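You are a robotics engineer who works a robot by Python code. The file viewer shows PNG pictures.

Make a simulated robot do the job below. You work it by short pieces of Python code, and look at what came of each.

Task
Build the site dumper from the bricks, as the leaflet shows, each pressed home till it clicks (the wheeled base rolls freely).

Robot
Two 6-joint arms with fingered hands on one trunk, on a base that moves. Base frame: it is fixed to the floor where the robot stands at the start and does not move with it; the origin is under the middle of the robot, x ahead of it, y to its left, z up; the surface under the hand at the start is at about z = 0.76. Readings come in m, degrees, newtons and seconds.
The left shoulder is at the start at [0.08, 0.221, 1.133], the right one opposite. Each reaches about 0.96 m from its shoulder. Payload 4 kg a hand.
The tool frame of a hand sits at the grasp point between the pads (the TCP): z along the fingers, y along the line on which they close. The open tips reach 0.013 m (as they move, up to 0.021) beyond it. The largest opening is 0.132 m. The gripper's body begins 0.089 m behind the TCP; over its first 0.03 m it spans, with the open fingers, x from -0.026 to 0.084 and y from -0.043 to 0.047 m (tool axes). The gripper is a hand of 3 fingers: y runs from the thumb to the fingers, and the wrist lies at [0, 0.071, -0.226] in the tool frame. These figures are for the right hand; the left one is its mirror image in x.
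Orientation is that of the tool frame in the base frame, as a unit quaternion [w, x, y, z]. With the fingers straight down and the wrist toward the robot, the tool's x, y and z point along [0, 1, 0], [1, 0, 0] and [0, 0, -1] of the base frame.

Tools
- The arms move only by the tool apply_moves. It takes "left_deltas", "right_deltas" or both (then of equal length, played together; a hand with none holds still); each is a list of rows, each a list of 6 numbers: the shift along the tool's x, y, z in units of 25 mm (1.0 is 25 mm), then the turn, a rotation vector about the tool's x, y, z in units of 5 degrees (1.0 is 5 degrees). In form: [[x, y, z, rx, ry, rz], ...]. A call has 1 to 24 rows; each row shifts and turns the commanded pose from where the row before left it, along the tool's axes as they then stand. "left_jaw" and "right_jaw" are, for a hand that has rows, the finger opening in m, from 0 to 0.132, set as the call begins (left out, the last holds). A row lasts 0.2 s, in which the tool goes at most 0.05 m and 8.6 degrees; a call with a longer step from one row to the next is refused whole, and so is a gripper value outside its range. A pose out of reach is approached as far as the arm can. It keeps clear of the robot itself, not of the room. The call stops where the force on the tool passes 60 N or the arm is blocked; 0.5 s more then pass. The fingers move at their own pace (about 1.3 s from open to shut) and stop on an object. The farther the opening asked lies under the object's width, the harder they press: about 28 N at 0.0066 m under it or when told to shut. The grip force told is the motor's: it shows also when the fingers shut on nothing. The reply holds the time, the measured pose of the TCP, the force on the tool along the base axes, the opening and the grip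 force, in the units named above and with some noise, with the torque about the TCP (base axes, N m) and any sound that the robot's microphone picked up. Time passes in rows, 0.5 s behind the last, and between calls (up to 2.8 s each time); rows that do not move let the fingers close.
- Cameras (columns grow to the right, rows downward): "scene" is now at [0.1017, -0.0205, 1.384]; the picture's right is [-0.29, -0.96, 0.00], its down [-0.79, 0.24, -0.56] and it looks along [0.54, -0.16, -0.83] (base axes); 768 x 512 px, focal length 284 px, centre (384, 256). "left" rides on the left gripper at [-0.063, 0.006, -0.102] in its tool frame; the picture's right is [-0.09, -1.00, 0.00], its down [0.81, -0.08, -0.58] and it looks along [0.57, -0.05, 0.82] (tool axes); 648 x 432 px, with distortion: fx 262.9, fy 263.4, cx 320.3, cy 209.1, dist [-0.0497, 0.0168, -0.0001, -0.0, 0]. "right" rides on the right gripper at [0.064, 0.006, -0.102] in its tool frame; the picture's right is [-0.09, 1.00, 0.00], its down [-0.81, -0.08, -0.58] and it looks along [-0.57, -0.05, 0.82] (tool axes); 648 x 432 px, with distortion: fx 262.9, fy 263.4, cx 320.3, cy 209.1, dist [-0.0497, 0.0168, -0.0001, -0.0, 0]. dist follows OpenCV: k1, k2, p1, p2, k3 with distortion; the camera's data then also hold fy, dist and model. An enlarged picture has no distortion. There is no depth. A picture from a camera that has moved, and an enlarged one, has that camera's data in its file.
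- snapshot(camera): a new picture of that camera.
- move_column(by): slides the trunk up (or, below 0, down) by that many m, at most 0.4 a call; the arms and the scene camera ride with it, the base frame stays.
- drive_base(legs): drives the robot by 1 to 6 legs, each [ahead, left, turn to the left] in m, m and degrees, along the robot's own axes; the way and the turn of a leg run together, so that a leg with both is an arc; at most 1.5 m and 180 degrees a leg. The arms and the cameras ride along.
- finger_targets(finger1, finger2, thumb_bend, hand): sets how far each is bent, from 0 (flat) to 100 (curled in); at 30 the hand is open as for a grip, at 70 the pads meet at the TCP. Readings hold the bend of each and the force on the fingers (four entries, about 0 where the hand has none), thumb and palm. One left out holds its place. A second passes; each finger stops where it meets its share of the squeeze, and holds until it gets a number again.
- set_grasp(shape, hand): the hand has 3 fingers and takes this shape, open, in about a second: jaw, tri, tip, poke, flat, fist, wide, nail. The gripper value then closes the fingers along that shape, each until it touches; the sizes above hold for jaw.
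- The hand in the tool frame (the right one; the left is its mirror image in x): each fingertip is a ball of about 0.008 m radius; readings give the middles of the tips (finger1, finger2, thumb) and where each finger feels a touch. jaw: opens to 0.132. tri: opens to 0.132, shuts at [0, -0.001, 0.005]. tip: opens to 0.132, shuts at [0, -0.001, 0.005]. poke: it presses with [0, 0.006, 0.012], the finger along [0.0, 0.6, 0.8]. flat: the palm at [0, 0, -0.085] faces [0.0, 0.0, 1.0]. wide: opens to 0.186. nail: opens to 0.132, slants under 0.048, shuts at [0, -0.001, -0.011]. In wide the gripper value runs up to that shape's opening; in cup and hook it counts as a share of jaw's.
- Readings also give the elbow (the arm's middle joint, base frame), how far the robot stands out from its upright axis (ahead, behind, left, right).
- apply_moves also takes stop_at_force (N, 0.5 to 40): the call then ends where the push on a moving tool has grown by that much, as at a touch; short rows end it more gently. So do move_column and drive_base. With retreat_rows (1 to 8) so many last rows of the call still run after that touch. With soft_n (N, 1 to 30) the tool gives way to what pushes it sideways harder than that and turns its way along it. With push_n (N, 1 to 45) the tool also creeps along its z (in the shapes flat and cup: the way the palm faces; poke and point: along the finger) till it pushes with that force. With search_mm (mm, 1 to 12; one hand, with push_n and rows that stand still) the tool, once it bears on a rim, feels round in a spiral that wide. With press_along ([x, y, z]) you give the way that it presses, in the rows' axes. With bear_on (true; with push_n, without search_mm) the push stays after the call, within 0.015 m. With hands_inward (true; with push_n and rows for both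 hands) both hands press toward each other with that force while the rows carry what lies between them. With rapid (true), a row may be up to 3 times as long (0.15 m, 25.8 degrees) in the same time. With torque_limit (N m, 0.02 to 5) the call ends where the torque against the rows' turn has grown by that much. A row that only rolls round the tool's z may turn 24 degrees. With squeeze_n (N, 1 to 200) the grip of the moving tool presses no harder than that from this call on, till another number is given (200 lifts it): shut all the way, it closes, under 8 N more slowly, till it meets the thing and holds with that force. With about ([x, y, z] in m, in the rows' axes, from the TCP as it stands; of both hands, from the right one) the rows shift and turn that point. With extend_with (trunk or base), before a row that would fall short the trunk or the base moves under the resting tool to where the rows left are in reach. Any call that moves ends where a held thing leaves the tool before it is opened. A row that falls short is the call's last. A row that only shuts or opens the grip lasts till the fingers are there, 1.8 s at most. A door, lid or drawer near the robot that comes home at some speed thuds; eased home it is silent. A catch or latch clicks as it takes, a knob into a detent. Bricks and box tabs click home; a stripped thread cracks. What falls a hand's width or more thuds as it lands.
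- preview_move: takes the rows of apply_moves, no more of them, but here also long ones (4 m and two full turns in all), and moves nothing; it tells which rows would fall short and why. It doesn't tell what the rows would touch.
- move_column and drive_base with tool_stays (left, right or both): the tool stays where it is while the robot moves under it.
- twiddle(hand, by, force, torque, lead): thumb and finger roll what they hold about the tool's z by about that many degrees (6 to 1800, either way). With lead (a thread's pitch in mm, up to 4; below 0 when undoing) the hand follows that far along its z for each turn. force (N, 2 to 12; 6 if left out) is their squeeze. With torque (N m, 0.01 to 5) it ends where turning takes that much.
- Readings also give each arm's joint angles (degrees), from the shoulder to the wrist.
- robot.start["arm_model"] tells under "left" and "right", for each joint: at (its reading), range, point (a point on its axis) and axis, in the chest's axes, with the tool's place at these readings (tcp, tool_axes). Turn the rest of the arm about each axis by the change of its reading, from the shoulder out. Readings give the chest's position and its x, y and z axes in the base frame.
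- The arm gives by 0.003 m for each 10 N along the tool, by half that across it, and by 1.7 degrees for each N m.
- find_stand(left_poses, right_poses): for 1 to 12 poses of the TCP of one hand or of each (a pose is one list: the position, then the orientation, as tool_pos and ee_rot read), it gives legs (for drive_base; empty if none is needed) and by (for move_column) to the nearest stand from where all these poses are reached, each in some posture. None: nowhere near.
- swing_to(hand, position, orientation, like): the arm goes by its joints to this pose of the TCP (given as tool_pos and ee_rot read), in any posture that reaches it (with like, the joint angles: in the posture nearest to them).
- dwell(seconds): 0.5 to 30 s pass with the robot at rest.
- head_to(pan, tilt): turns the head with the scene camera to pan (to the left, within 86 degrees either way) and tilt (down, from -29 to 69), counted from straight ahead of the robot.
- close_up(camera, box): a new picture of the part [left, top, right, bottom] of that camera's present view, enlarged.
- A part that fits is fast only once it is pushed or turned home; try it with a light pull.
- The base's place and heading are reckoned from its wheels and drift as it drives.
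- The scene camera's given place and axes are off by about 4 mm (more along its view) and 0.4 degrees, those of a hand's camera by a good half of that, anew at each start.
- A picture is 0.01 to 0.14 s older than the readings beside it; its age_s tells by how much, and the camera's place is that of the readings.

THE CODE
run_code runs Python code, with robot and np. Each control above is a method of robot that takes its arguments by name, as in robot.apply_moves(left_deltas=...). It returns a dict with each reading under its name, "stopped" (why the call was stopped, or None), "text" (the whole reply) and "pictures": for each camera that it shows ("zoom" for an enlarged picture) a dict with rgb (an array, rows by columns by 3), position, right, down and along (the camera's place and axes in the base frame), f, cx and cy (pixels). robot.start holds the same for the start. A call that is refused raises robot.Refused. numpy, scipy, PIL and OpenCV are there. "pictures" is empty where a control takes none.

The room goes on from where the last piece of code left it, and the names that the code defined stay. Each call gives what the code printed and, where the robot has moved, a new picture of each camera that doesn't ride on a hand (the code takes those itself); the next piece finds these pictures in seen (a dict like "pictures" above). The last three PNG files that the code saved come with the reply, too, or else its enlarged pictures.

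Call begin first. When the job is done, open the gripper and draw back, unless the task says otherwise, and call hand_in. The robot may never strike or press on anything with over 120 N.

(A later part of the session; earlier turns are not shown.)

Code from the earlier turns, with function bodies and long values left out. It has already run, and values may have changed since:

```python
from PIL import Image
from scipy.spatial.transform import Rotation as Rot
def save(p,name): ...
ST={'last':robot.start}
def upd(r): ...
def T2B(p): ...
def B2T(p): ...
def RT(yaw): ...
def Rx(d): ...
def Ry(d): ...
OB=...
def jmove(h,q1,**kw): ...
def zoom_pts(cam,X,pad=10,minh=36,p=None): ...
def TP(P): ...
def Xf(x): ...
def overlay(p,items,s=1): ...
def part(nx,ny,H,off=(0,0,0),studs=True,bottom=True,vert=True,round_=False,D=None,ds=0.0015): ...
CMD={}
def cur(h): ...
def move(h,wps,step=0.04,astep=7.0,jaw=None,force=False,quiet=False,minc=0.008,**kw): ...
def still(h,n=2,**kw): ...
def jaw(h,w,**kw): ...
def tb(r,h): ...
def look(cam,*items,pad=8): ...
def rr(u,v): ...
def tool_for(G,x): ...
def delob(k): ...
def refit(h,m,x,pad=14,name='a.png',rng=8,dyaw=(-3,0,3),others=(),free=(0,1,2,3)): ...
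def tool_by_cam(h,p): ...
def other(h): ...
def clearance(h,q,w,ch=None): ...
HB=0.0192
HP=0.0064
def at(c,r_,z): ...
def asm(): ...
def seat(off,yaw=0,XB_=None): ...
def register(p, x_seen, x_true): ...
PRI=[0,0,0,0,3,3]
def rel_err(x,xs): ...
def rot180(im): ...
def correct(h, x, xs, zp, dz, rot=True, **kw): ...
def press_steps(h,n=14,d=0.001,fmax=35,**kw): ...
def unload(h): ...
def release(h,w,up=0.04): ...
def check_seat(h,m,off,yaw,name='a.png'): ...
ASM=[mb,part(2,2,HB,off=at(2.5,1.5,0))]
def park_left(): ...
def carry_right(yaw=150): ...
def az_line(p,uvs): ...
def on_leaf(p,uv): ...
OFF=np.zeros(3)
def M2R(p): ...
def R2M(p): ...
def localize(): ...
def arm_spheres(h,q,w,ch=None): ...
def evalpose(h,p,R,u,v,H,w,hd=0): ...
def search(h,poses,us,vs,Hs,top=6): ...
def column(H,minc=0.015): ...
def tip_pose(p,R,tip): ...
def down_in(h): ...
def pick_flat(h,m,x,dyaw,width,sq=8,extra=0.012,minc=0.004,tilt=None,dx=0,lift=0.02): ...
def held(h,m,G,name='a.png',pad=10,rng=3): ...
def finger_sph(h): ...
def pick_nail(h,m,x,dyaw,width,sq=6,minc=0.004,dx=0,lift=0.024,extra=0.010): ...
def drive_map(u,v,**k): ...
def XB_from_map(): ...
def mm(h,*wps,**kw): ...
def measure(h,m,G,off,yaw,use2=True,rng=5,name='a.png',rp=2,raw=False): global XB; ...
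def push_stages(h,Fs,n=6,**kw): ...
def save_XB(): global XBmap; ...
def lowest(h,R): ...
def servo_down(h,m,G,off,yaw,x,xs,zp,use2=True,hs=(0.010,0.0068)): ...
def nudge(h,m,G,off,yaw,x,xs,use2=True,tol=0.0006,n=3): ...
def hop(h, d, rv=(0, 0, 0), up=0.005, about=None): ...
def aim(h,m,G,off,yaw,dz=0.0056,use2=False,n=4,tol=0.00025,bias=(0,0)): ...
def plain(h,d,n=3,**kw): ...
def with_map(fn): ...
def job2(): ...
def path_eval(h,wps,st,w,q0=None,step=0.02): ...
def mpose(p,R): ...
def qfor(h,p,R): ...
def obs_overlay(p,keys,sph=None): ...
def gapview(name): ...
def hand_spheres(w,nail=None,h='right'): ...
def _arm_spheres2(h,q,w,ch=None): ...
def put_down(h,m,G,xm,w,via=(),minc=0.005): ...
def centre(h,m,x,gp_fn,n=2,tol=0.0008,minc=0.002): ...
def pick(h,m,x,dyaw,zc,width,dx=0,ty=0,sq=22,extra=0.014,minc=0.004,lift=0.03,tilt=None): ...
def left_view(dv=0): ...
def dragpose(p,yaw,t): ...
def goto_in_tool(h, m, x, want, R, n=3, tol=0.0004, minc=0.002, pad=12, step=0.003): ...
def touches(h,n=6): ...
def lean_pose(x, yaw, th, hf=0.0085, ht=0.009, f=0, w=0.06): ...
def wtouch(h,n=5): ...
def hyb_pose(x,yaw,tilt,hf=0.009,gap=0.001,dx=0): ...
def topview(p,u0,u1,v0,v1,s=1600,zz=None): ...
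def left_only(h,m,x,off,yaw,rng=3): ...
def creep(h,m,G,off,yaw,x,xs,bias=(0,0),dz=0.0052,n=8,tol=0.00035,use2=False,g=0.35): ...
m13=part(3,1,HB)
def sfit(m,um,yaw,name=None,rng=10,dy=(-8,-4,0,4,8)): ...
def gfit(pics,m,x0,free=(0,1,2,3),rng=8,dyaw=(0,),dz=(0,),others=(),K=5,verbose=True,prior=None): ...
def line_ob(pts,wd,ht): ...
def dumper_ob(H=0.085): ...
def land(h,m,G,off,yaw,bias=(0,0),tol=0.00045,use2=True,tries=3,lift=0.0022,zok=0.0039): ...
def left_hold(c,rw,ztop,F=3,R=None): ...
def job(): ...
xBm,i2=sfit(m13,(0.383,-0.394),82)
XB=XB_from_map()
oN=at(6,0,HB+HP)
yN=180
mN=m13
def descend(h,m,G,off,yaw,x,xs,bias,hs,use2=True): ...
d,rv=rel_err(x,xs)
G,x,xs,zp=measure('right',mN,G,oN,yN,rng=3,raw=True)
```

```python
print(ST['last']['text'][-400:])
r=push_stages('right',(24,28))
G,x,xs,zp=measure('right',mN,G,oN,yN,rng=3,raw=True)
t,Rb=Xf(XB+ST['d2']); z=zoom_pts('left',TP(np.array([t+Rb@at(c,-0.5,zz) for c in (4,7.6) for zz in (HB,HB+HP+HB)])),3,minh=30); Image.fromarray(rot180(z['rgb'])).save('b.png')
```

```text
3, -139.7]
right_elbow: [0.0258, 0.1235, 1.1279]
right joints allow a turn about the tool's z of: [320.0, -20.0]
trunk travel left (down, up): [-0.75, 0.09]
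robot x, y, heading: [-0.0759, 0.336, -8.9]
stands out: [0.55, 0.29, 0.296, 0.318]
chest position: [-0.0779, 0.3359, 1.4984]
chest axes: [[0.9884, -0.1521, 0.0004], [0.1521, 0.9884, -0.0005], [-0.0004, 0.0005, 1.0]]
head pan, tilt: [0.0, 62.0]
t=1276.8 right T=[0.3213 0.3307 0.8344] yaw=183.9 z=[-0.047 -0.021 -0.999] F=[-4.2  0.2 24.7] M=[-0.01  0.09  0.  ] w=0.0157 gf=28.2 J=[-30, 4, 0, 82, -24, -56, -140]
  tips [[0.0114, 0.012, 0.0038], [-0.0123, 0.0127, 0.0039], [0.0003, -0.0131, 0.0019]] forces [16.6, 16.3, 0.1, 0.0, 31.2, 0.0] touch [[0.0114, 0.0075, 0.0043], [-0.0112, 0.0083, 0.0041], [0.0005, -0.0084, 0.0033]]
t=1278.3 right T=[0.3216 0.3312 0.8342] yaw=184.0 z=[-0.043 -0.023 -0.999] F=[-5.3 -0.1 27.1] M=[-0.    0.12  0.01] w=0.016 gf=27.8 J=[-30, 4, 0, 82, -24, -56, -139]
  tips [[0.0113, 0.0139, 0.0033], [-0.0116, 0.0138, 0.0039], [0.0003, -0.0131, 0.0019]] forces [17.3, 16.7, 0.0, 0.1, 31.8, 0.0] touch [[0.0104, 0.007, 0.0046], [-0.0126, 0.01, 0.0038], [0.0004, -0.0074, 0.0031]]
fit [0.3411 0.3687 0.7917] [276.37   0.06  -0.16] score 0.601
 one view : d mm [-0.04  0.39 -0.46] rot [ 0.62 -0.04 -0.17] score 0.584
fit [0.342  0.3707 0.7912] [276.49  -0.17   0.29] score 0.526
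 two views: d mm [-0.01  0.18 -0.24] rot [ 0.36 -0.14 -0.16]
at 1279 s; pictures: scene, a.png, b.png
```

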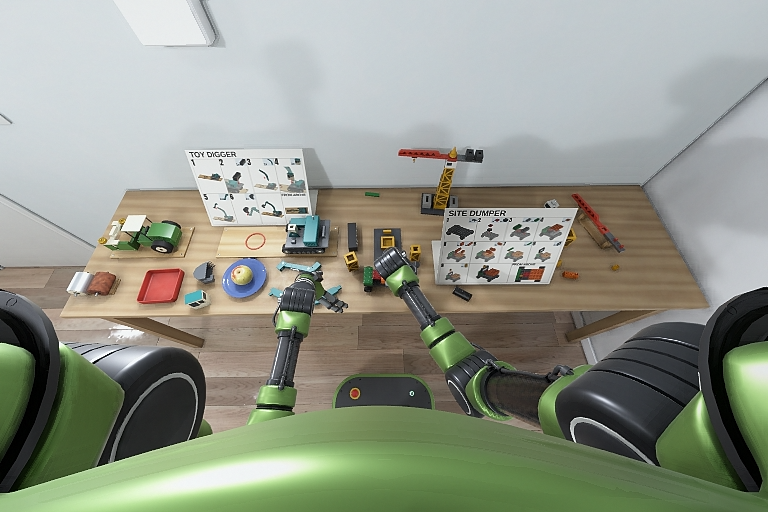

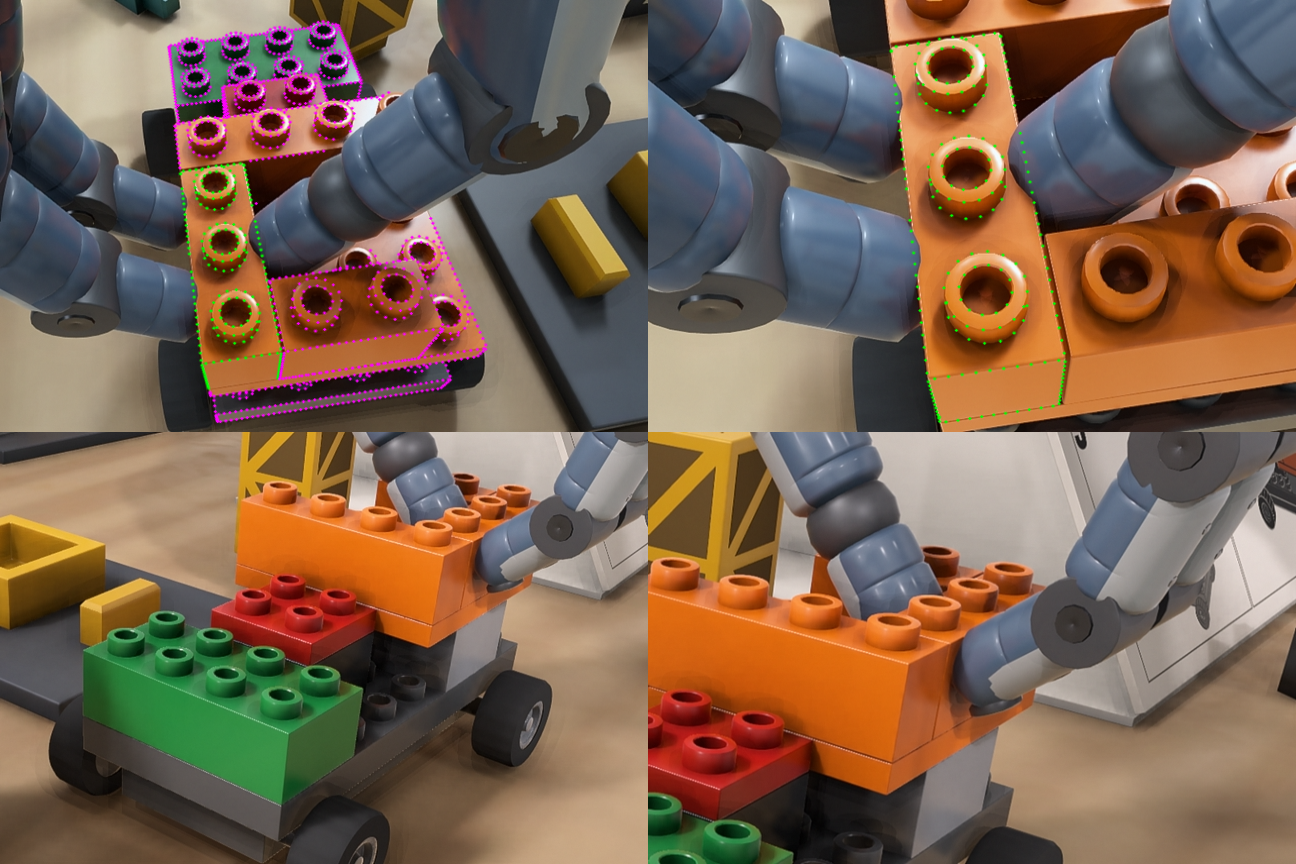

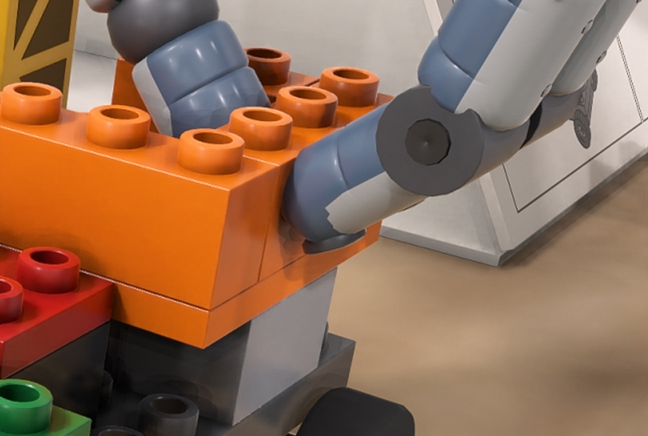

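```python
unload('right'); CMD.pop('right',None)
r=plain('right',(0,0,0.004),n=4); r=still('right',4); tb(r,'right'); print(r['right_mean force'])
G,x,xs,zp=measure('right',mN,G,oN,yN,rng=4,raw=True)
```

```text
t=1280.4 right T=[0.321  0.3278 0.8371] yaw=183.9 z=[-0.053 -0.026 -0.998] F=[1.3 0.5 1.4] M=[0.04 0.   0.05] w=0.0153 gf=28.0 J=[-30, 3, 0, 83, -24, -57, -140]
t=1281.7 right T=[0.3196 0.3276 0.8396] yaw=183.8 z=[-0.054 -0.028 -0.998] F=[ 0.1  0.1 -1.8] M=[-0.04  0.02  0.02] w=0.0149 gf=28.0 J=[-30, 3, 0, 84, -24, -58, -140]
t=1282.6 right T=[0.3198 0.3276 0.8396] yaw=183.8 z=[-0.054 -0.028 -0.998] F=[ 0.3  0.4 -1.4] M=[-0.07  0.03 -0.02] w=0.0149 gf=28.0 J=[-30, 3, 0, 84, -24, -58, -140]
[0.59, 0.24, -1.09]
fit [0.3383 0.3635 0.7949] [276.02  -1.8   -1.36] score 0.603
 one view : d mm [ 0.09  0.35 -0.32] rot [ 0.7  -0.39 -0.21] score 0.583
fit [0.3406 0.3666 0.7931] [276.04  -1.8   -0.98] score 0.531
 two views: d mm [ 0.03  0.05 -0.09] rot [ 0.2  -0.2  -0.19]
at 1283 s; pictures: scene, a.png
```

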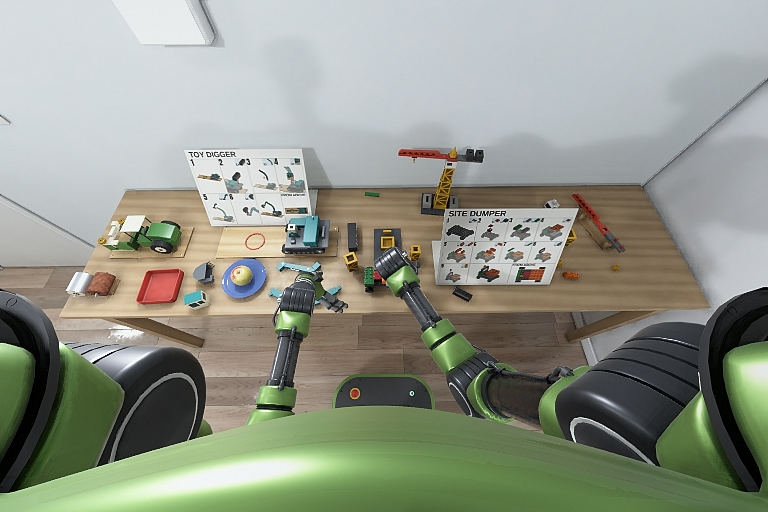

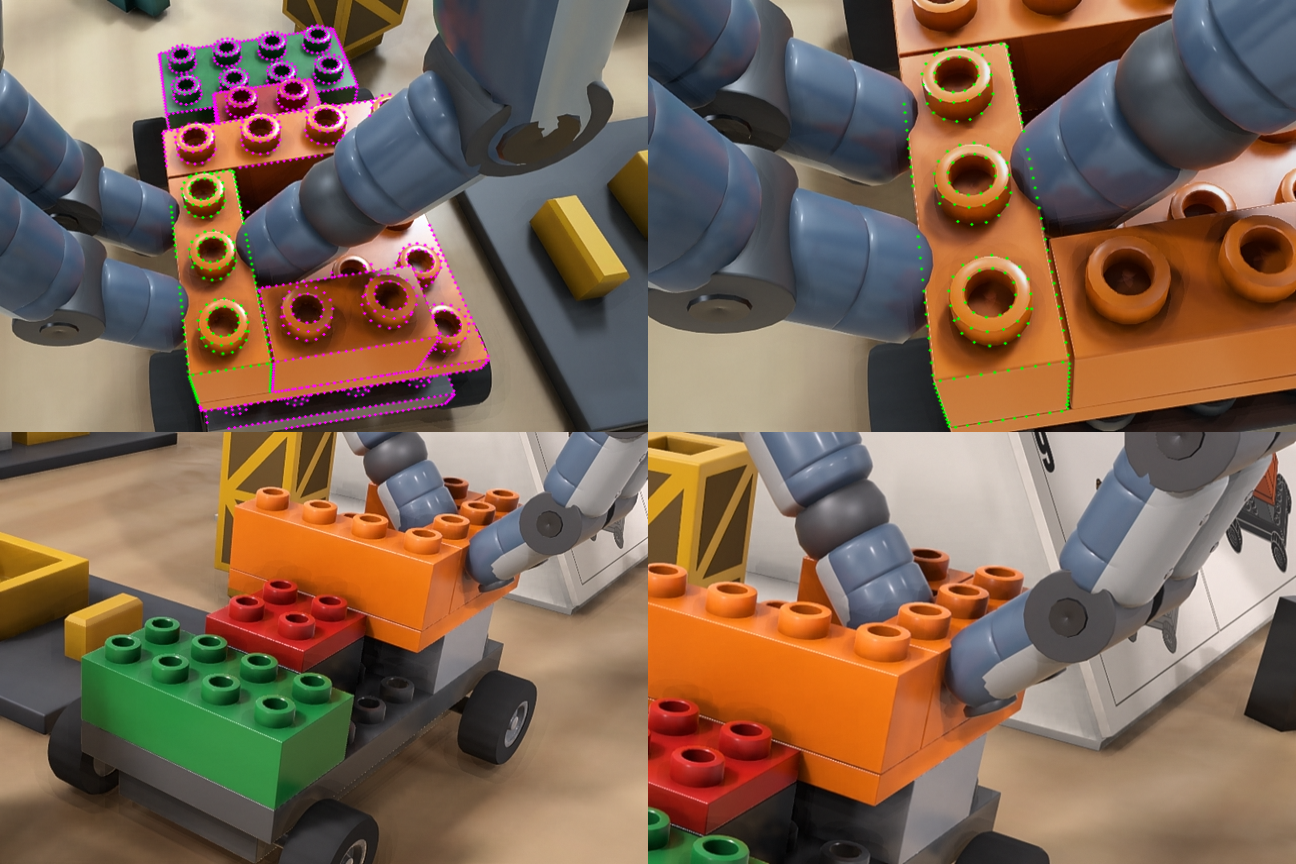

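```python
r=plain('right',(0,0,-0.0035),n=4)
r=push_stages('right',(8,16),n=8)
G,x,xs,zp=measure('right',mN,G,oN,yN,rng=4,name=None)
r=release('right',0.026,0.07)
ASM.append(part(3,1,HB,off=oN))
def remeasure_XB(cam='right',rng=5,name='a.png'):
    global XB
    A=asm(); za=look(cam,(A,XB),pad=6); XB=gfit([za],A,np.r_[XB[:4],0,0],free=range(6),rng=rng,prior=PRI,K=3); save_XB()
    if name: save(dict(rgb=rot180(overlay(za,[(A,XB)]))),name)
remeasure_XB()
def job():
    out=[]
    for hd in (-30,-15,0,15):
      for u in (-0.15,-0.1,-0.05,0,0.05):
        for v in (0,0.1,0.2,0.3,0.4,0.6,0.8,0.9):
          for H in (1.52,1.55,1.575):
            E=[evalpose('right',(0.392,0.27,zz),RT(0)@Rx(-3.5),u,v,H,0.03,hd) for zz in (0.836,0.88)]
            if any(e is None for e in E): continue
            out.append((min(min(e[0] for e in E),E[0][2][3]-22),hd,u,v,H,E[0][2],E[1][2],min(e[1][1][0] for e in E)))
    for o in sorted(out,key=lambda o:-o[0])[:12]: print(o)
o=OFF.copy(); OFF[:]=0
try: job()
finally: OFF[:]=o
```

```text
t=1283.9 right T=[0.3199 0.3297 0.8371] yaw=183.8 z=[-0.053 -0.026 -0.998] F=[0.2 0.6 1.3] M=[0.01 0.03 0.02] w=0.0149 gf=28.1 J=[-30, 3, 0, 83, -24, -57, -140]
t=1285.7 right T=[0.3212 0.3299 0.8359] yaw=183.9 z=[-0.054 -0.028 -0.998] F=[0.1 0.4 8.1] M=[0.01 0.07 0.01] w=0.015 gf=28.2 J=[-30, 3, 0, 83, -24, -57, -140]
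  tips [[0.0121, 0.0123, 0.0049], [-0.0124, 0.0131, 0.0033], [0.0003, -0.0131, 0.0019]] forces [13.4, 13.2, 0.0, 0.1, 26.6, 0.0] touch [[0.011, 0.0072, 0.0039], [-0.0125, 0.0073, 0.0041], [0.0002, -0.0083, 0.0019]]
t=1287.5 right T=[0.3213 0.33   0.8354] yaw=183.9 z=[-0.049 -0.024 -0.999] F=[-2.  -0.3 15.5] M=[-0.    0.11  0.  ] w=0.0154 gf=27.9 J=[-30, 4, 0, 83, -24, -56, -140]
  tips [[0.0116, 0.0132, 0.0055], [-0.0124, 0.0131, 0.0033], [0.0003, -0.0131, 0.0019]] forces [14.4, 14.5, 0.0, 0.1, 27.2, 0.0] touch [[0.0111, 0.0082, 0.0042], [-0.0121, 0.0081, 0.0041], [0.0, -0.0077, 0.0016]]
fit [0.3403 0.3667 0.7919] [275.97   0.08  -0.21] score 0.599
 one view : d mm [-0.04  0.39 -0.43] rot [ 0.62 -0.01 -0.19] score 0.579
fit [0.3423 0.3681 0.7917] [276.12  -0.25   0.27] score 0.522
 two views: d mm [ 0.    0.15 -0.17] rot [ 0.32 -0.15 -0.19]
t=1288.9 right T=[0.3201 0.329  0.8359] yaw=184.1 z=[-0.053 -0.026 -0.998] F=[0.8 0.8 1.8] M=[-0.01  0.04  0.05] w=0.0153 gf=27.9 J=[-30, 3, 0, 83, -24, -57, -140]
t=1293.2 right T=[0.3198 0.3289 0.9055] yaw=183.7 z=[-0.051 -0.027 -0.998] F=[0.1 0.  0.5] M=[ 0.03 -0.01  0.  ] w=0.0267 gf=0.0 J=[-30, 2, 0, 96, -22, -68, -145]
fit [0.3401 0.3676 0.7928] [276.02   0.05  -0.24] score 0.601
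XBmap [  0.3669   0.3101   0.7928 268.896    0.       0.    ]
(16, 15, 0.05, 0, 1.52, [-45, 31, 0, 39, 31, -90, 55], [-45, 27, 0, 54, 32, -99, 60], 0.034)
(15, 15, 0, 0.1, 1.575, [-34, 25, 0, 39, 27, -90, 43], [-34, 19, 0, 56, 27, -100, 48], 0.034)
(15, 15, 0.05, 0.1, 1.575, [-39, 17, 0, 51, 29, -91, 49], [-39, 13, 0, 64, 29, -100, 53], 0.034)
(14, 0, 0.05, 0.1, 1.55, [-51, 27, 0, 40, 27, -92, 45], [-51, 23, 0, 55, 28, -101, 50], 0.034)
(14, 15, 0.05, 0.9, 1.55, [74, 29, 0, 36, -31, -87, -51], [74, 24, 0, 53, -31, -97, -57], 0.034)
(13, 15, 0, 0.8, 1.575, [62, 20, 0, 47, -26, -93, -42], [62, 16, 0, 61, -26, -102, -47], 0.034)
(13, 15, 0, 0.9, 1.52, [69, 33, 0, 36, -29, -92, -49], [69, 28, 0, 52, -30, -102, -55], 0.034)
(13, 15, 0.05, 0.8, 1.575, [67, 13, 0, 57, -28, -94, -48], [67, 10, 0, 69, -29, -102, -52], 0.034)
(13, 15, 0.05, 0.9, 1.52, [74, 25, 0, 49, -31, -94, -55], [74, 22, 0, 61, -31, -102, -60], 0.034)
(12, -15, 0.05, 0.2, 1.575, [-54, 26, 0, 36, 22, -93, 34], [-54, 21, 0, 54, 23, -103, 38], 0.034)
(12, 0, 0, 0.8, 1.575, [40, 25, 0, 38, -23, -93, -35], [40, 20, 0, 55, -23, -103, -39], 0.034)
(12, 15, -0.05, 0.1, 1.55, [-30, 30, 0, 34, 25, -92, 40], [-30, 25, 0, 52, 26, -103, 45], 0.034)
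at 1294 s; pictures: scene, a.png
```

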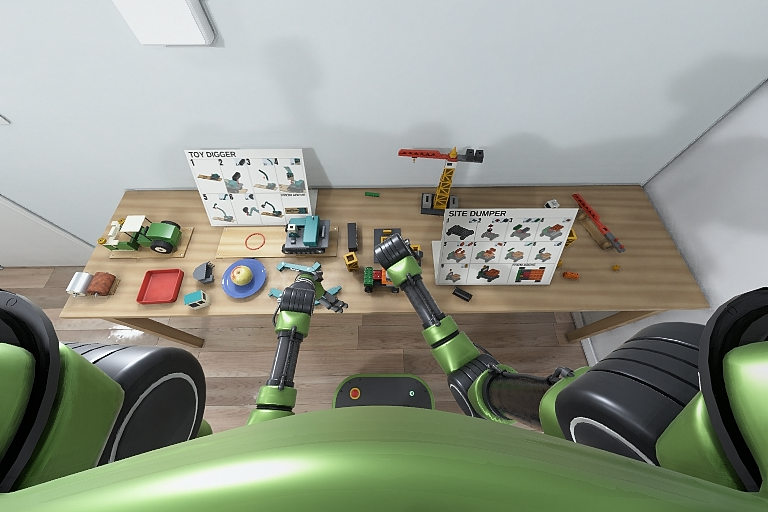

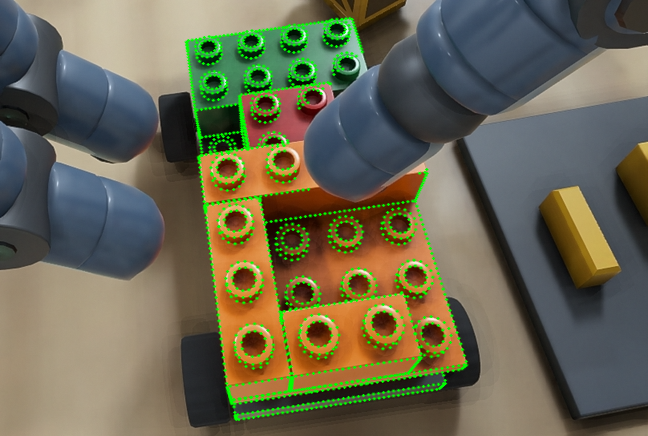

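```python
r=park_left(); dumper_ob(); delob('b13')
r=carry_right(160)
r=drive_map(-0.12,-0.36)
xBm,i2=sfit(m13,xBm,xBm[3],dy=(-3,0,3))
r=mm('right',(xBm[0]-0.02,xBm[1]-0.04,0.95,xBm[3]+85),(xBm[0],xBm[1],0.85,xBm[3]+90),jaw=0.032,squeeze_n=200); r=still('right')
x=np.r_[M2R(xBm[:3]),xBm[3]+OFF[2],0,0]; x,z=refit('right',m13,x,rng=10)
G=pick('right',m13,x,90,0.016,0.016,dx=0.005,sq=20,extra=0.014)
```

```text
t=1299.6 left T=[-0.0696  0.9732  1.1764] yaw=289.8 z=[ 0.07   0.031 -0.997] F=[ 0.6 -0.   0.4] M=[-0.02 -0.02  0.02] w=0.1316 gf=0.1 J=[75, 16, 0, 128, -15, -105, -160]
t=1301.6 right T=[0.3045 0.1831 1.0929] yaw=160.3 z=[ 0.  0. -1.] F=[-0.4  0.3  0. ] M=[ 0.01 -0.03  0.  ] w=0.0267 gf=0.0 J=[-14, 0, 0, 132, -25, -98, -150]
stand (array([-0.0595, -0.364 ]), 7.4) None
localize [19.25 74.13  7.23] inliers 161 of 255
 map stand [-0.1186 -0.3713]
fit [ 0.4452 -0.3209  0.7595] [87.25  0.    0.  ] score 0.545
 map [ 0.3875 -0.3921  0.7595 80.0182]
t=1307.8 right T=[ 0.4464 -0.3226  0.8505] yaw=177.2 z=[ 0.004  0.002 -1.   ] F=[ 0.1  0.1 -0.1] M=[ 0.03 -0.02  0.02] w=0.0324 gf=0.1 J=[-30, 5, 0, 83, -29, -59, -130]
fit [ 0.4451 -0.3256  0.7605] [87.41  0.    0.  ] score 0.596
fit [ 0.4443 -0.3255  0.7597] [87.55  0.    0.  ] score 0.565
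t=1312.3 right T=[ 0.4428 -0.3319  0.7799] yaw=177.7 z=[-0.065  0.005 -0.998] F=[-0.2 -0.4 -0.5] M=[ 0.   -0.01  0.01] w=0.0311 gf=0.2 J=[-28, 9, 0, 67, -29, -49, -128]
fit [ 0.4445 -0.3257  0.761 ] [87.46  0.    0.  ] score 0.566
 centre err mm [ 0.4  0.9 -0.7]
fit [ 0.4438 -0.3263  0.7596] [87.42  0.    0.  ] score 0.571
 centre err mm [ 0.2 -0.5 -0.1]
t=1315.8 right T=[ 0.4439 -0.3303  0.7791] yaw=177.7 z=[-0.065  0.005 -0.998] F=[-0.  -0.2  0.5] M=[-0.01 -0.01 -0.04] w=0.0142 gf=20.3 J=[-28, 9, 0, 67, -29, -49, -128]
  tips [[0.0116, 0.0134, 0.0049], [-0.0122, 0.0118, 0.0044], [0.0003, -0.0148, 0.0032]] forces [8.5, 9.5, 0.0, 0.0, 17.9, 0.0] touch [[0.0112, 0.0076, 0.0038], [-0.0107, 0.007, 0.0043], [0.0001, -0.0081, 0.0029]]
t=1317.1 right T=[ 0.4444 -0.3314  0.8092] yaw=177.7 z=[-0.065  0.005 -0.998] F=[-0.3 -0.1 -0.7] M=[-0.02 -0.01  0.  ] w=0.0142 gf=19.5 J=[-28, 7, 0, 74, -27, -54, -131]
fit [ 0.4444 -0.3261  0.7887] [85.05  0.62 -2.66] score 0.530
 in hand [-0.0053 -0.0015  0.0196] up [ 0.012  0.11  -0.994] X [-0.999 -0.045 -0.017]
at 1317 s; pictures: scene, a.png, b.png
```

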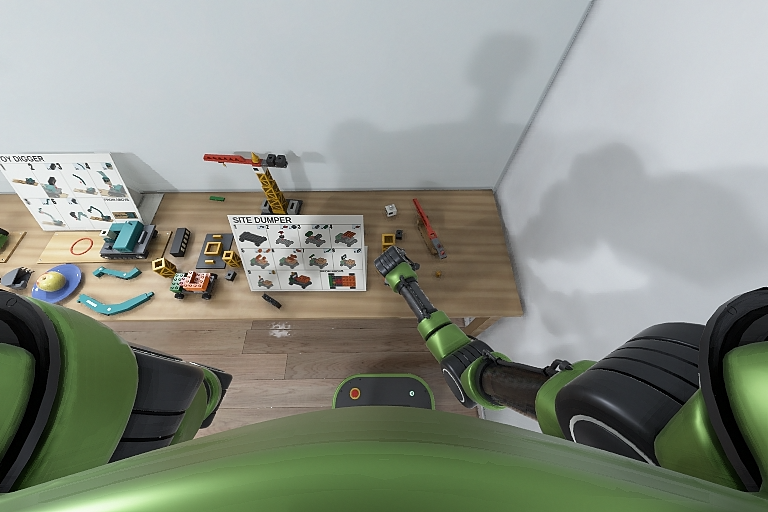

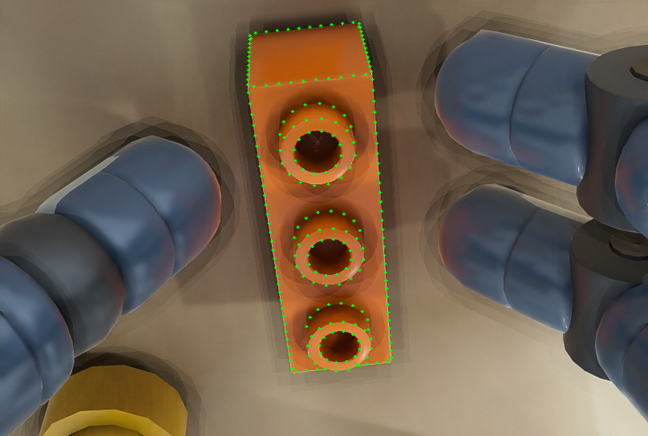

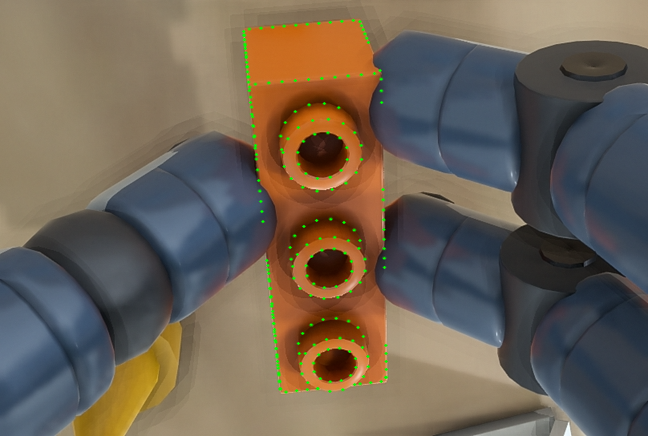

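```python
r=mm('right',(0.38,-0.43,0.92,165),(0.37,-0.46,1.10,160),step=0.03)
r=drive_map(-0.15,0.315)
r=mm('right',(0.36,0.27,1.0,160),step=0.03)
qt=qfor('right',(0.366,0.30,0.98),RT(270)); r=jmove('right',qt)
r=column(1.55)
G,x,z=held('right',m13,G,None)
def job():
    for st in ((-0.15,0.315,1.55),(-0.05,0.2,1.55),(0.05,0.1,1.55)):
        print(st, evalpose('right',(0.37,0.29,0.96),RT(275),*st,0.03))
    R0=RT(0)@Rx(-5)
    path_eval('right',[((0.37,0.29,0.96),RT(275)),((0.39,0.275,0.905),RT(320)),((0.392,0.27,0.88),R0),((0.392,0.27,0.836),R0)],(0.05,0.1,1.55),0.03)
    for p,R in (((0.29,0.48,0.86),RT(215)@Ry(25)),((0.29,0.50,0.88),RT(235)@Ry(25)),((0.30,0.50,0.88),RT(200)@Ry(25))):
        print([evalpose('left',p,R,0.05,0.1,1.55,0.13)])
o=OFF.copy(); OFF[:]=0; g=OB['dumper']; delob('dumper')
try: job()
finally: OFF[:]=o; dumper_ob()
```

```text
t=1320.3 right T=[ 0.4363 -0.3925  1.0999] yaw=167.2 z=[-0.002  0.004 -1.   ] F=[ 0.5 -0.2  0. ] M=[ 0.01 -0.02 -0.01] w=0.0137 gf=20.1 J=[-24, 8, 0, 123, -27, -99, -147]
stand (array([-0.1834,  0.3011]), 9.9) None
localize [25.65 73.51  8.09] inliers 156 of 246
 map stand [-0.158   0.3144]
t=1326.0 right T=[0.3329 0.3301 0.9994] yaw=168.2 z=[ 0.    -0.003 -1.   ] F=[ 0.1 -0.6  0. ] M=[-0.03  0.02  0.01] w=0.0137 gf=19.8 J=[-27, 7, 0, 106, -29, -84, -136]
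t=1337.9 right T=[0.3389 0.3626 0.9806] yaw=278.1 z=[ 0.006  0.001 -1.   ] F=[-0.4  0.4 -0.1] M=[ 0.02 -0.    0.05] w=0.0143 gf=19.9 J=[-15, 12, 0, 95, 38, -93, 114]
chest 1.5505 None
fit [0.332  0.3631 1.0136] [-173.83    2.77    0.64] score 0.597
 in hand [-0.0052 -0.0012  0.0195] up [ 0.01   0.05  -0.999] X [-0.999 -0.034 -0.012]
(-0.15, 0.315, 1.55) (28, ('leaflet', (0.138, 'hand')), [-16, 13, 0, 82, 39, -87, 101])
(-0.05, 0.2, 1.55) (38, ('leaflet', (0.138, 'hand')), [-35, 6, 0, 91, 35, -77, 118])
(0.05, 0.1, 1.55) (37, ('leaflet', (0.138, 'hand')), [-54, 6, 0, 91, 27, -67, 135])
  to (0.39, 0.275, 0.905) margin 28 [('mast2', (0.08, 'hand')), ('leaflet', (0.098, 'hand'))] [-48, 15, 0, 70, 40, -87, 85]
  to (0.392, 0.27, 0.88) margin 14 [('mast2', (0.058, 'hand')), ('leaflet', (0.117, 'hand'))] [-51, 22, 0, 57, 27, -101, 51]
  to (0.392, 0.27, 0.836) margin 17 [('mast2', (0.035, 'hand')), ('leaflet', (0.106, 'hand'))] [-51, 26, 0, 42, 27, -92, 46]
[(31, ('boom', (0.068, 'hand')), [76, -24, 0, 98, 48, -64, 130])]
[(25, ('boom', (0.087, 'hand')), [76, -28, 0, 104, 44, -51, 147])]
[(33, ('mast1', (0.075, 'hand')), [74, -17, 0, 97, 47, -76, 125])]
at 1339 s; pictures: scene, 3665_zoom.png, 3682_zoom.png
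```

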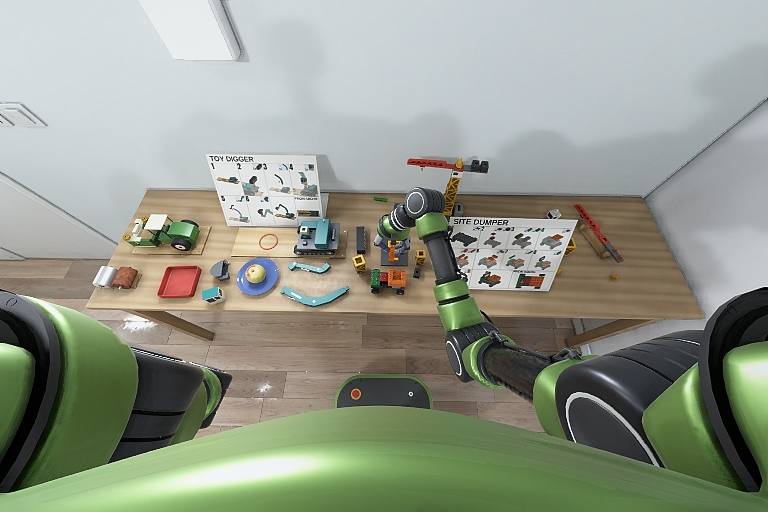

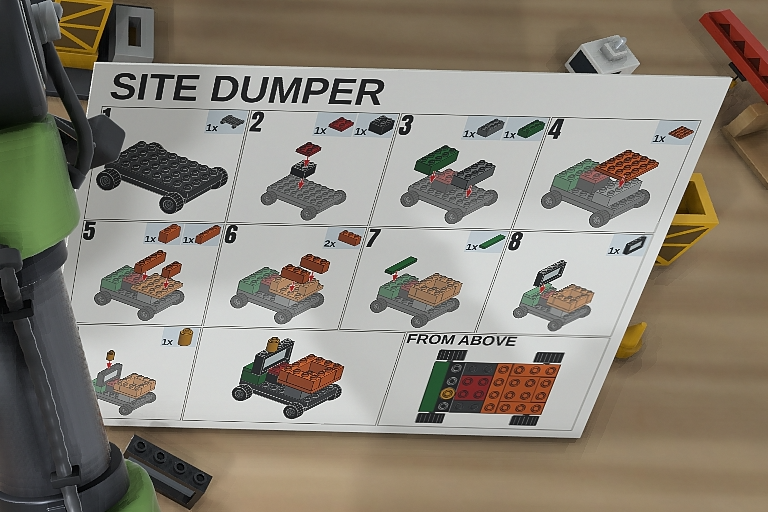

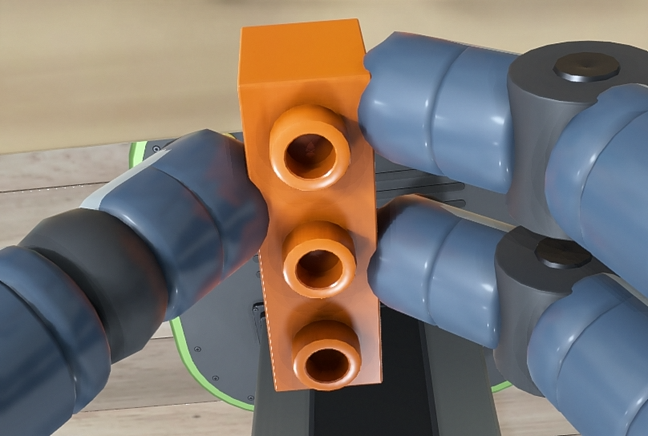

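```python
r=mm('right',(0.29,0.41,0.98,275),step=0.03)
r=drive_map(-0.05,0.2)
r=mm('right',(0.29,0.40,0.97,275),step=0.03)
r=drive_map(0.05,0.1)
XB=XB_from_map(); oN=at(6,3,HB+HP); yN=0; mN=m13
r=mm('right',(0.37,0.29,0.96,275),step=0.03); r=still('right')
remeasure_XB(rng=10)
```

```text
t=1340.9 right T=[0.2502 0.4604 0.9801] yaw=282.9 z=[-0.004 -0.001 -1.   ] F=[ 0.5 -0.1  0.3] M=[-0.03 -0.01  0.03] w=0.0143 gf=20.1 J=[-32, 9, 0, 90, 35, -80, 119]
stand (array([-0.0579,  0.2057]), 8.200000000000001) None
localize [25.56 77.64  8.06] inliers 168 of 240
 map stand [-0.0478  0.1979]
t=1345.4 right T=[0.2515 0.4521 0.9712] yaw=283.2 z=[-0.004 -0.001 -1.   ] F=[-0.7  0.2 -0.1] M=[0.04 0.02 0.  ] w=0.0143 gf=20.3 J=[-53, 9, 0, 89, 28, -69, 134]
stand (array([0.0512, 0.1217]), 7.700000000000001) None
localize [26.51 78.23  8.05] inliers 153 of 226
 map stand [0.0474 0.0989]
t=1348.1 right T=[0.3408 0.3574 0.9624] yaw=283.1 z=[-0.     0.002 -1.   ] F=[ 0.7 -0.5 -0.2] M=[-0.03 -0.03 -0.01] w=0.0143 gf=20.1 J=[-54, 5, 0, 92, 27, -68, 135]
fit [0.3356 0.3768 0.7915] [277.19   0.04   0.08] score 0.541
XBmap [  0.3646   0.3116   0.7915 269.1424   0.       0.    ]
at 1349 s; pictures: scene, a.png
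```

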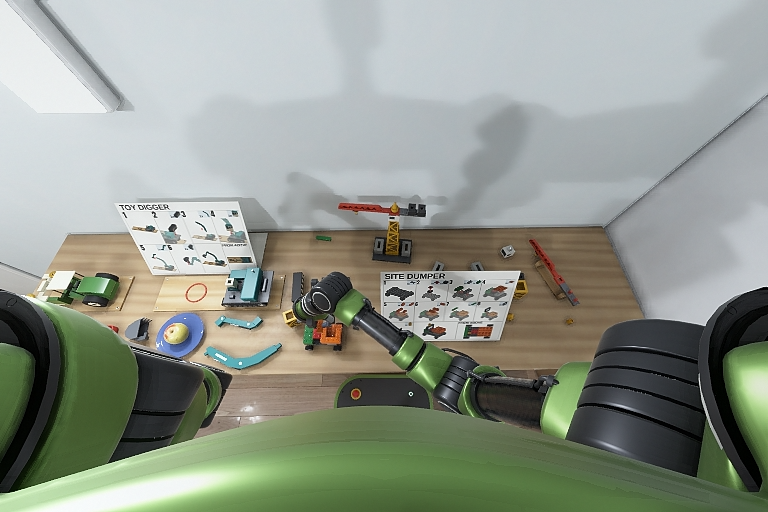

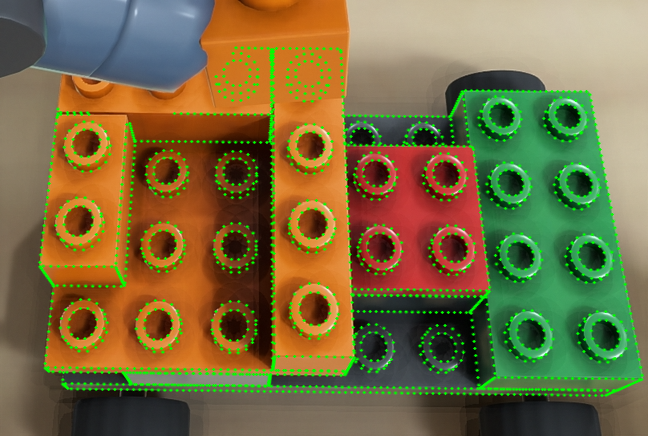

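```python
delob('dumper')
xs=seat(oN,yN); tp,tR=tool_for(G,xs)
r=move('right',[mpose((0.39,0.275,0.912),RT(320)),(tp+[0,0,0.044],tR)],step=0.015,astep=5); r=still('right')
G,x,xs,zp=measure('right',mN,G,oN,yN,rng=6,use2=False)
```

```text
t=1352.9 right T=[0.3636 0.3456 0.8802] yaw=9.2 z=[ 0.044  0.017 -0.999] F=[-0.3  0.6 -0.1] M=[-0.02 -0.04  0.02] w=0.0143 gf=19.8 J=[-51, 22, 0, 56, 29, -102, 50]
fit [0.3335 0.3796 0.7915] [277.24  -0.08   0.1 ] score 0.575
 one view : d mm [-0.46 -1.31 42.63] rot [0.45 0.25 0.22] score 0.546
at 1353 s; pictures: scene, a.png
```

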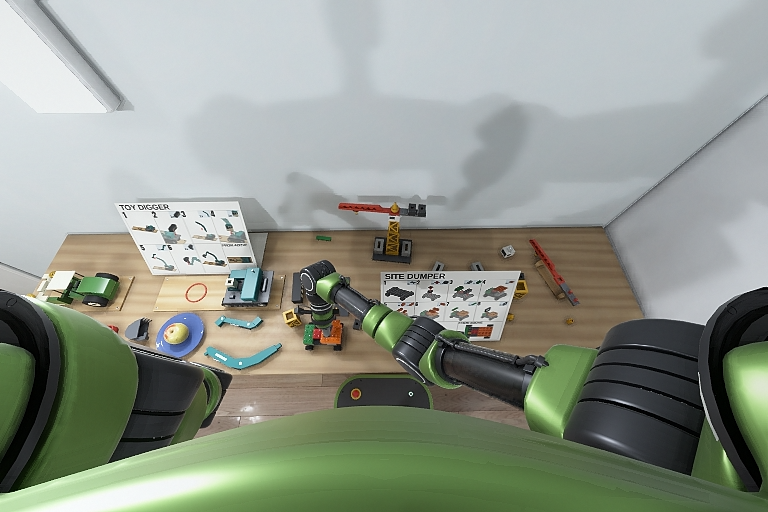

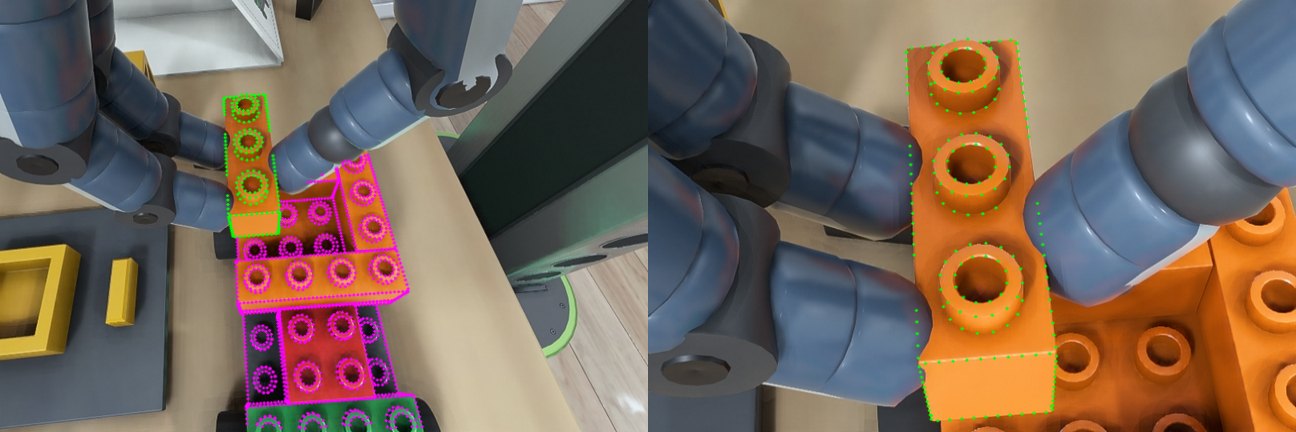

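```python
G,x,xs=descend('right',mN,G,oN,yN,x,xs,np.array([0.0018,-0.0017]),(0.027,0.0215,0.013,0.0062),use2=False)
```

```text
fit [0.3345 0.3802 0.7925] [277.21  -0.03  -0.01] score 0.564
 one view : d mm [ 2.15 -1.74 27.43] rot [0.34 0.59 0.44] score 0.550
fit [0.3337 0.3794 0.7922] [277.09  -0.12  -0.  ] score 0.568
 one view : d mm [ 1.42 -1.76 20.5 ] rot [0.37 0.13 0.47] score 0.558
fit [0.3336 0.3772 0.7907] [277.25  -0.22   0.03] score 0.567
 one view : d mm [ 2.26 -1.74 13.03] rot [-0.05 -0.1   0.03] score 0.583
fit [0.3332 0.3784 0.7917] [277.2   -0.01   0.09] score 0.564
 one view : d mm [ 2.19 -1.57  6.76] rot [ 0.01 -0.3   0.03] score 0.542
at 1361 s; pictures: scene, a.png
```

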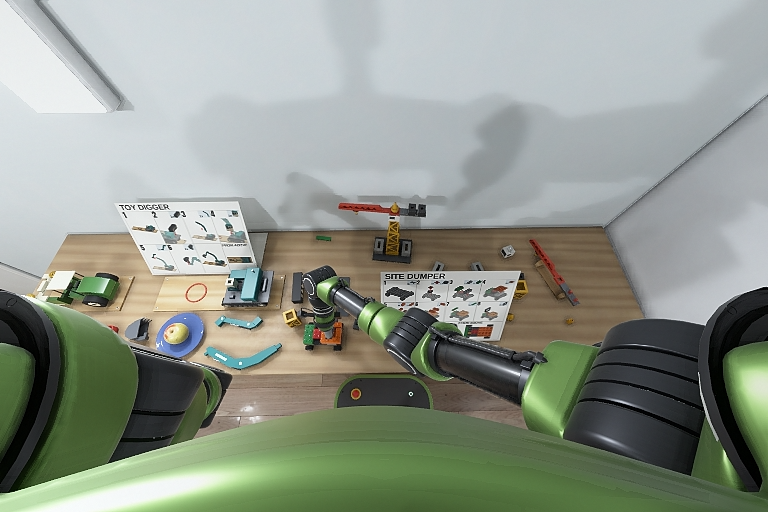

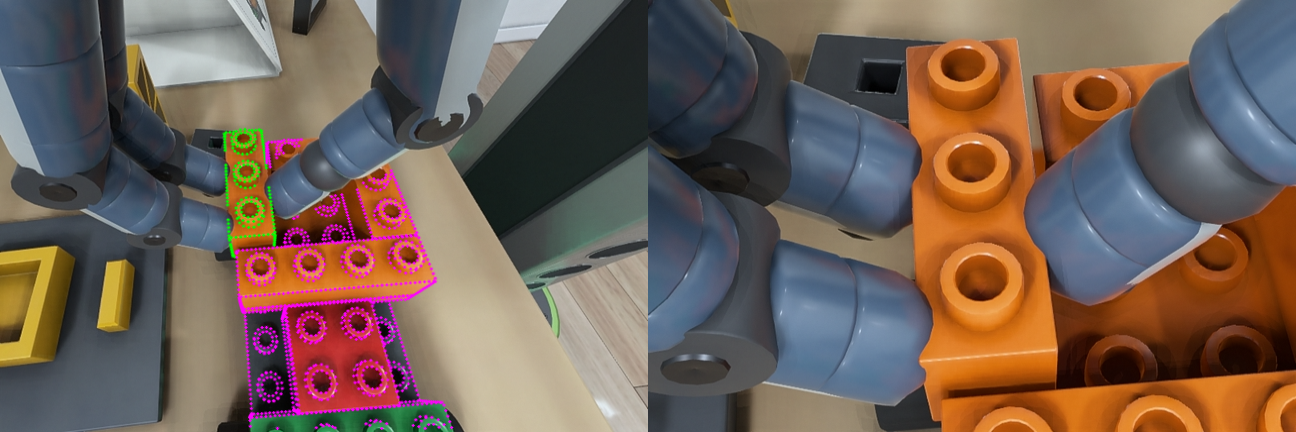

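```python
G,x,xs=creep('right',mN,G,oN,yN,x,xs,bias=(0.0,-0.0002),dz=0.0050,use2=False,tol=0.0004,n=12)
d,rv=rel_err(x,xs)
if np.abs(d[:2]).max()<0.00065:
    r=plain('right',(0,0,-(d[2]-0.0026)),n=4)
G,x,xs,zp=measure('right',mN,G,oN,yN,rng=3,raw=True,use2=False)
```

```text
fit [0.3341 0.379  0.792 ] [277.14   0.     0.06] score 0.563
 one view : d mm [ 1.46 -1.65  6.22] rot [ 0.03 -0.22  0.05] score 0.538
fit [0.3344 0.3777 0.7916] [277.23  -0.05   0.08] score 0.567
 one view : d mm [ 1.01 -0.63  5.32] rot [-0.12 -0.46 -0.02] score 0.535
fit [0.3345 0.3778 0.7916] [277.22  -0.1    0.07] score 0.567
 one view : d mm [ 0.98 -0.86  5.29] rot [-0.07 -0.52 -0.04] score 0.536
fit [0.3328 0.3792 0.7923] [277.23  -0.06   0.09] score 0.565
 one view : d mm [-0.05 -0.9   5.55] rot [-0.04  0.53 -0.04] score 0.519
fit [0.3344 0.3776 0.7906] [277.04  -0.05   0.01] score 0.570
 one view : d mm [-0.24 -0.89  5.55] rot [-0.4   0.54 -0.06] score 0.527
fit [0.3333 0.3788 0.7916] [277.09  -0.1    0.07] score 0.569
 one view : d mm [-0.08 -0.78  5.17] rot [-0.34  0.27 -0.18] score 0.528
fit [0.3335 0.3786 0.7911] [277.06  -0.07   0.03] score 0.562
 one view : d mm [ 0.98 -0.9   4.97] rot [-0.74 -0.23 -0.33] score 0.550
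fit [0.3335 0.3784 0.7918] [277.12  -0.01   0.06] score 0.569
 one view : d mm [ 0.41 -0.73  5.42] rot [-0.47 -0.28 -0.4 ] score 0.534
fit [0.3326 0.3786 0.7918] [277.11  -0.09   0.11] score 0.563
 one view : d mm [ 0.14 -0.67  4.84] rot [-0.57 -0.14 -0.2 ] score 0.529
fit [0.3342 0.3814 0.7909] [277.11  -0.03   0.03] score 0.564
 one view : d mm [-0.06 -0.92  4.66] rot [-0.79  0.54 -0.25] score 0.532
fit [0.333  0.3801 0.7916] [276.63  -0.02   0.13] score 0.561
 one view : d mm [-0.26 -0.51  5.07] rot [-0.44  0.57  0.13] score 0.516
t=1369.6 right T=[0.3622 0.3488 0.8408] yaw=8.6 z=[ 0.052  0.007 -0.999] F=[-0.6  0.2  0.7] M=[-0.03  0.02  0.  ] w=0.0138 gf=19.4 J=[-51, 27, 0, 41, 28, -93, 46]
fit [0.3331 0.3791 0.7924] [276.68  -0.18   0.01] score 0.562
 one view : d mm [ 0.85 -0.48  3.37] rot [-0.75  0.28  0.07] score 0.537
at 1370 s; pictures: scene, a.png
```

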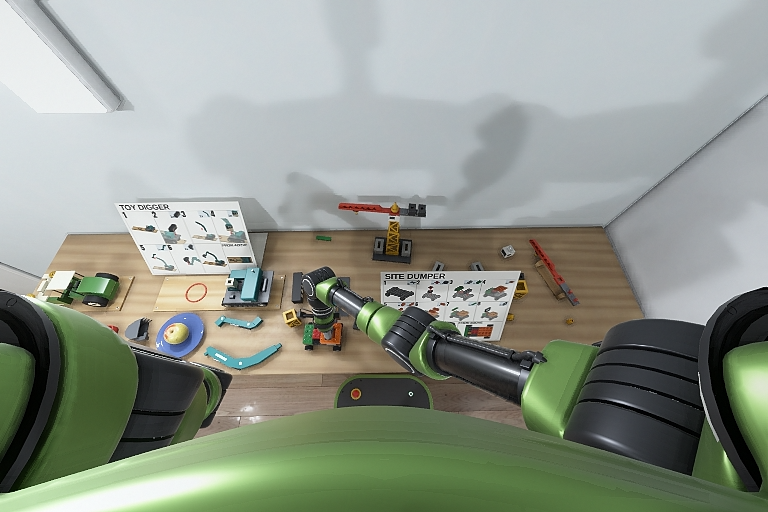

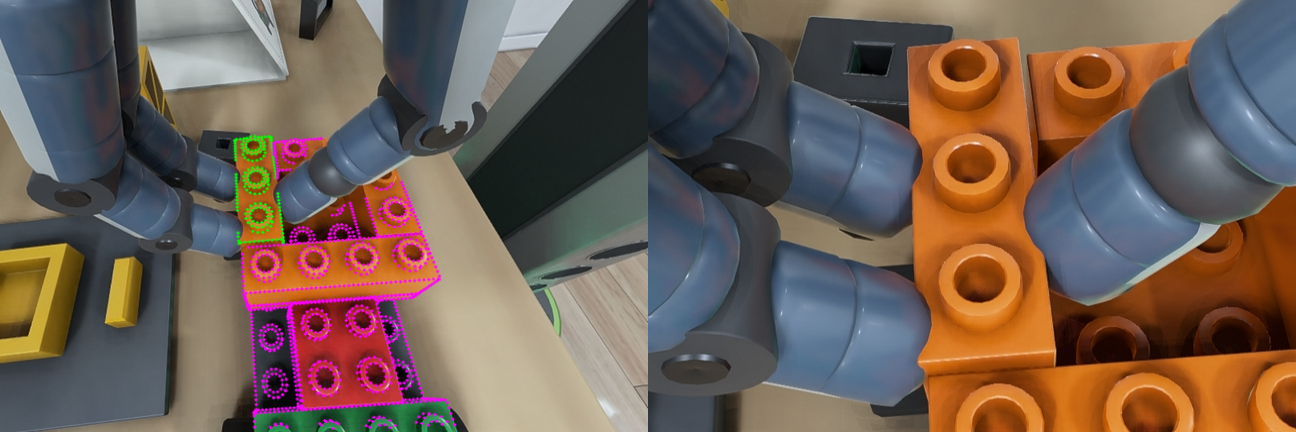

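```python
def step(h,d):
    p,R=cur(h); dd=T2B(d); r=upd(robot.apply_moves(**{h+'_deltas':[list(map(float,np.r_[R.T@dd/0.025,0,0,0])),[0]*6]})); CMD[h]=(p+dd,R); return r
for k in range(6):
    r=step('right',(-0.0003,0,0)); print(np.round(B2T(r['right_contact_force']),1))
    G,x,xs,zp=measure('right',mN,G,oN,yN,rng=3,name=None,use2=False); d,rv=rel_err(x,xs)
    if d[0]<0.0003: break
r=still('right',5,push_n=3,press_along=down_in('right')); tb(r,'right')
G,x,xs,zp=measure('right',mN,G,oN,yN,rng=3,raw=True,use2=False)
```

```text
[-0.  -0.2  1.8]
fit [0.3335 0.3795 0.7922] [277.03  -0.16   0.02] score 0.566
 one view : d mm [ 0.32 -0.9   3.11] rot [-0.92  0.37 -0.27] score 0.536
[-0.4 -0.1  1.5]
fit [0.3335 0.3795 0.7923] [277.    -0.19   0.01] score 0.565
 one view : d mm [ 0.29 -0.82  3.1 ] rot [-0.79  0.38 -0.24] score 0.527
t=1371.9 right T=[0.3639 0.3489 0.8397] yaw=8.7 z=[ 0.052  0.007 -0.999] F=[1.3 0.2 3. ] M=[-0.02 -0.03  0.02] w=0.0138 gf=19.9 J=[-51, 27, 0, 41, 28, -93, 46]
fit [0.3333 0.3821 0.791 ] [277.    -0.01   0.11] score 0.572
 one view : d mm [ 0.34 -0.64  3.05] rot [-0.93 -0.25 -0.11] score 0.517
at 1372 s; pictures: scene, a.png
```

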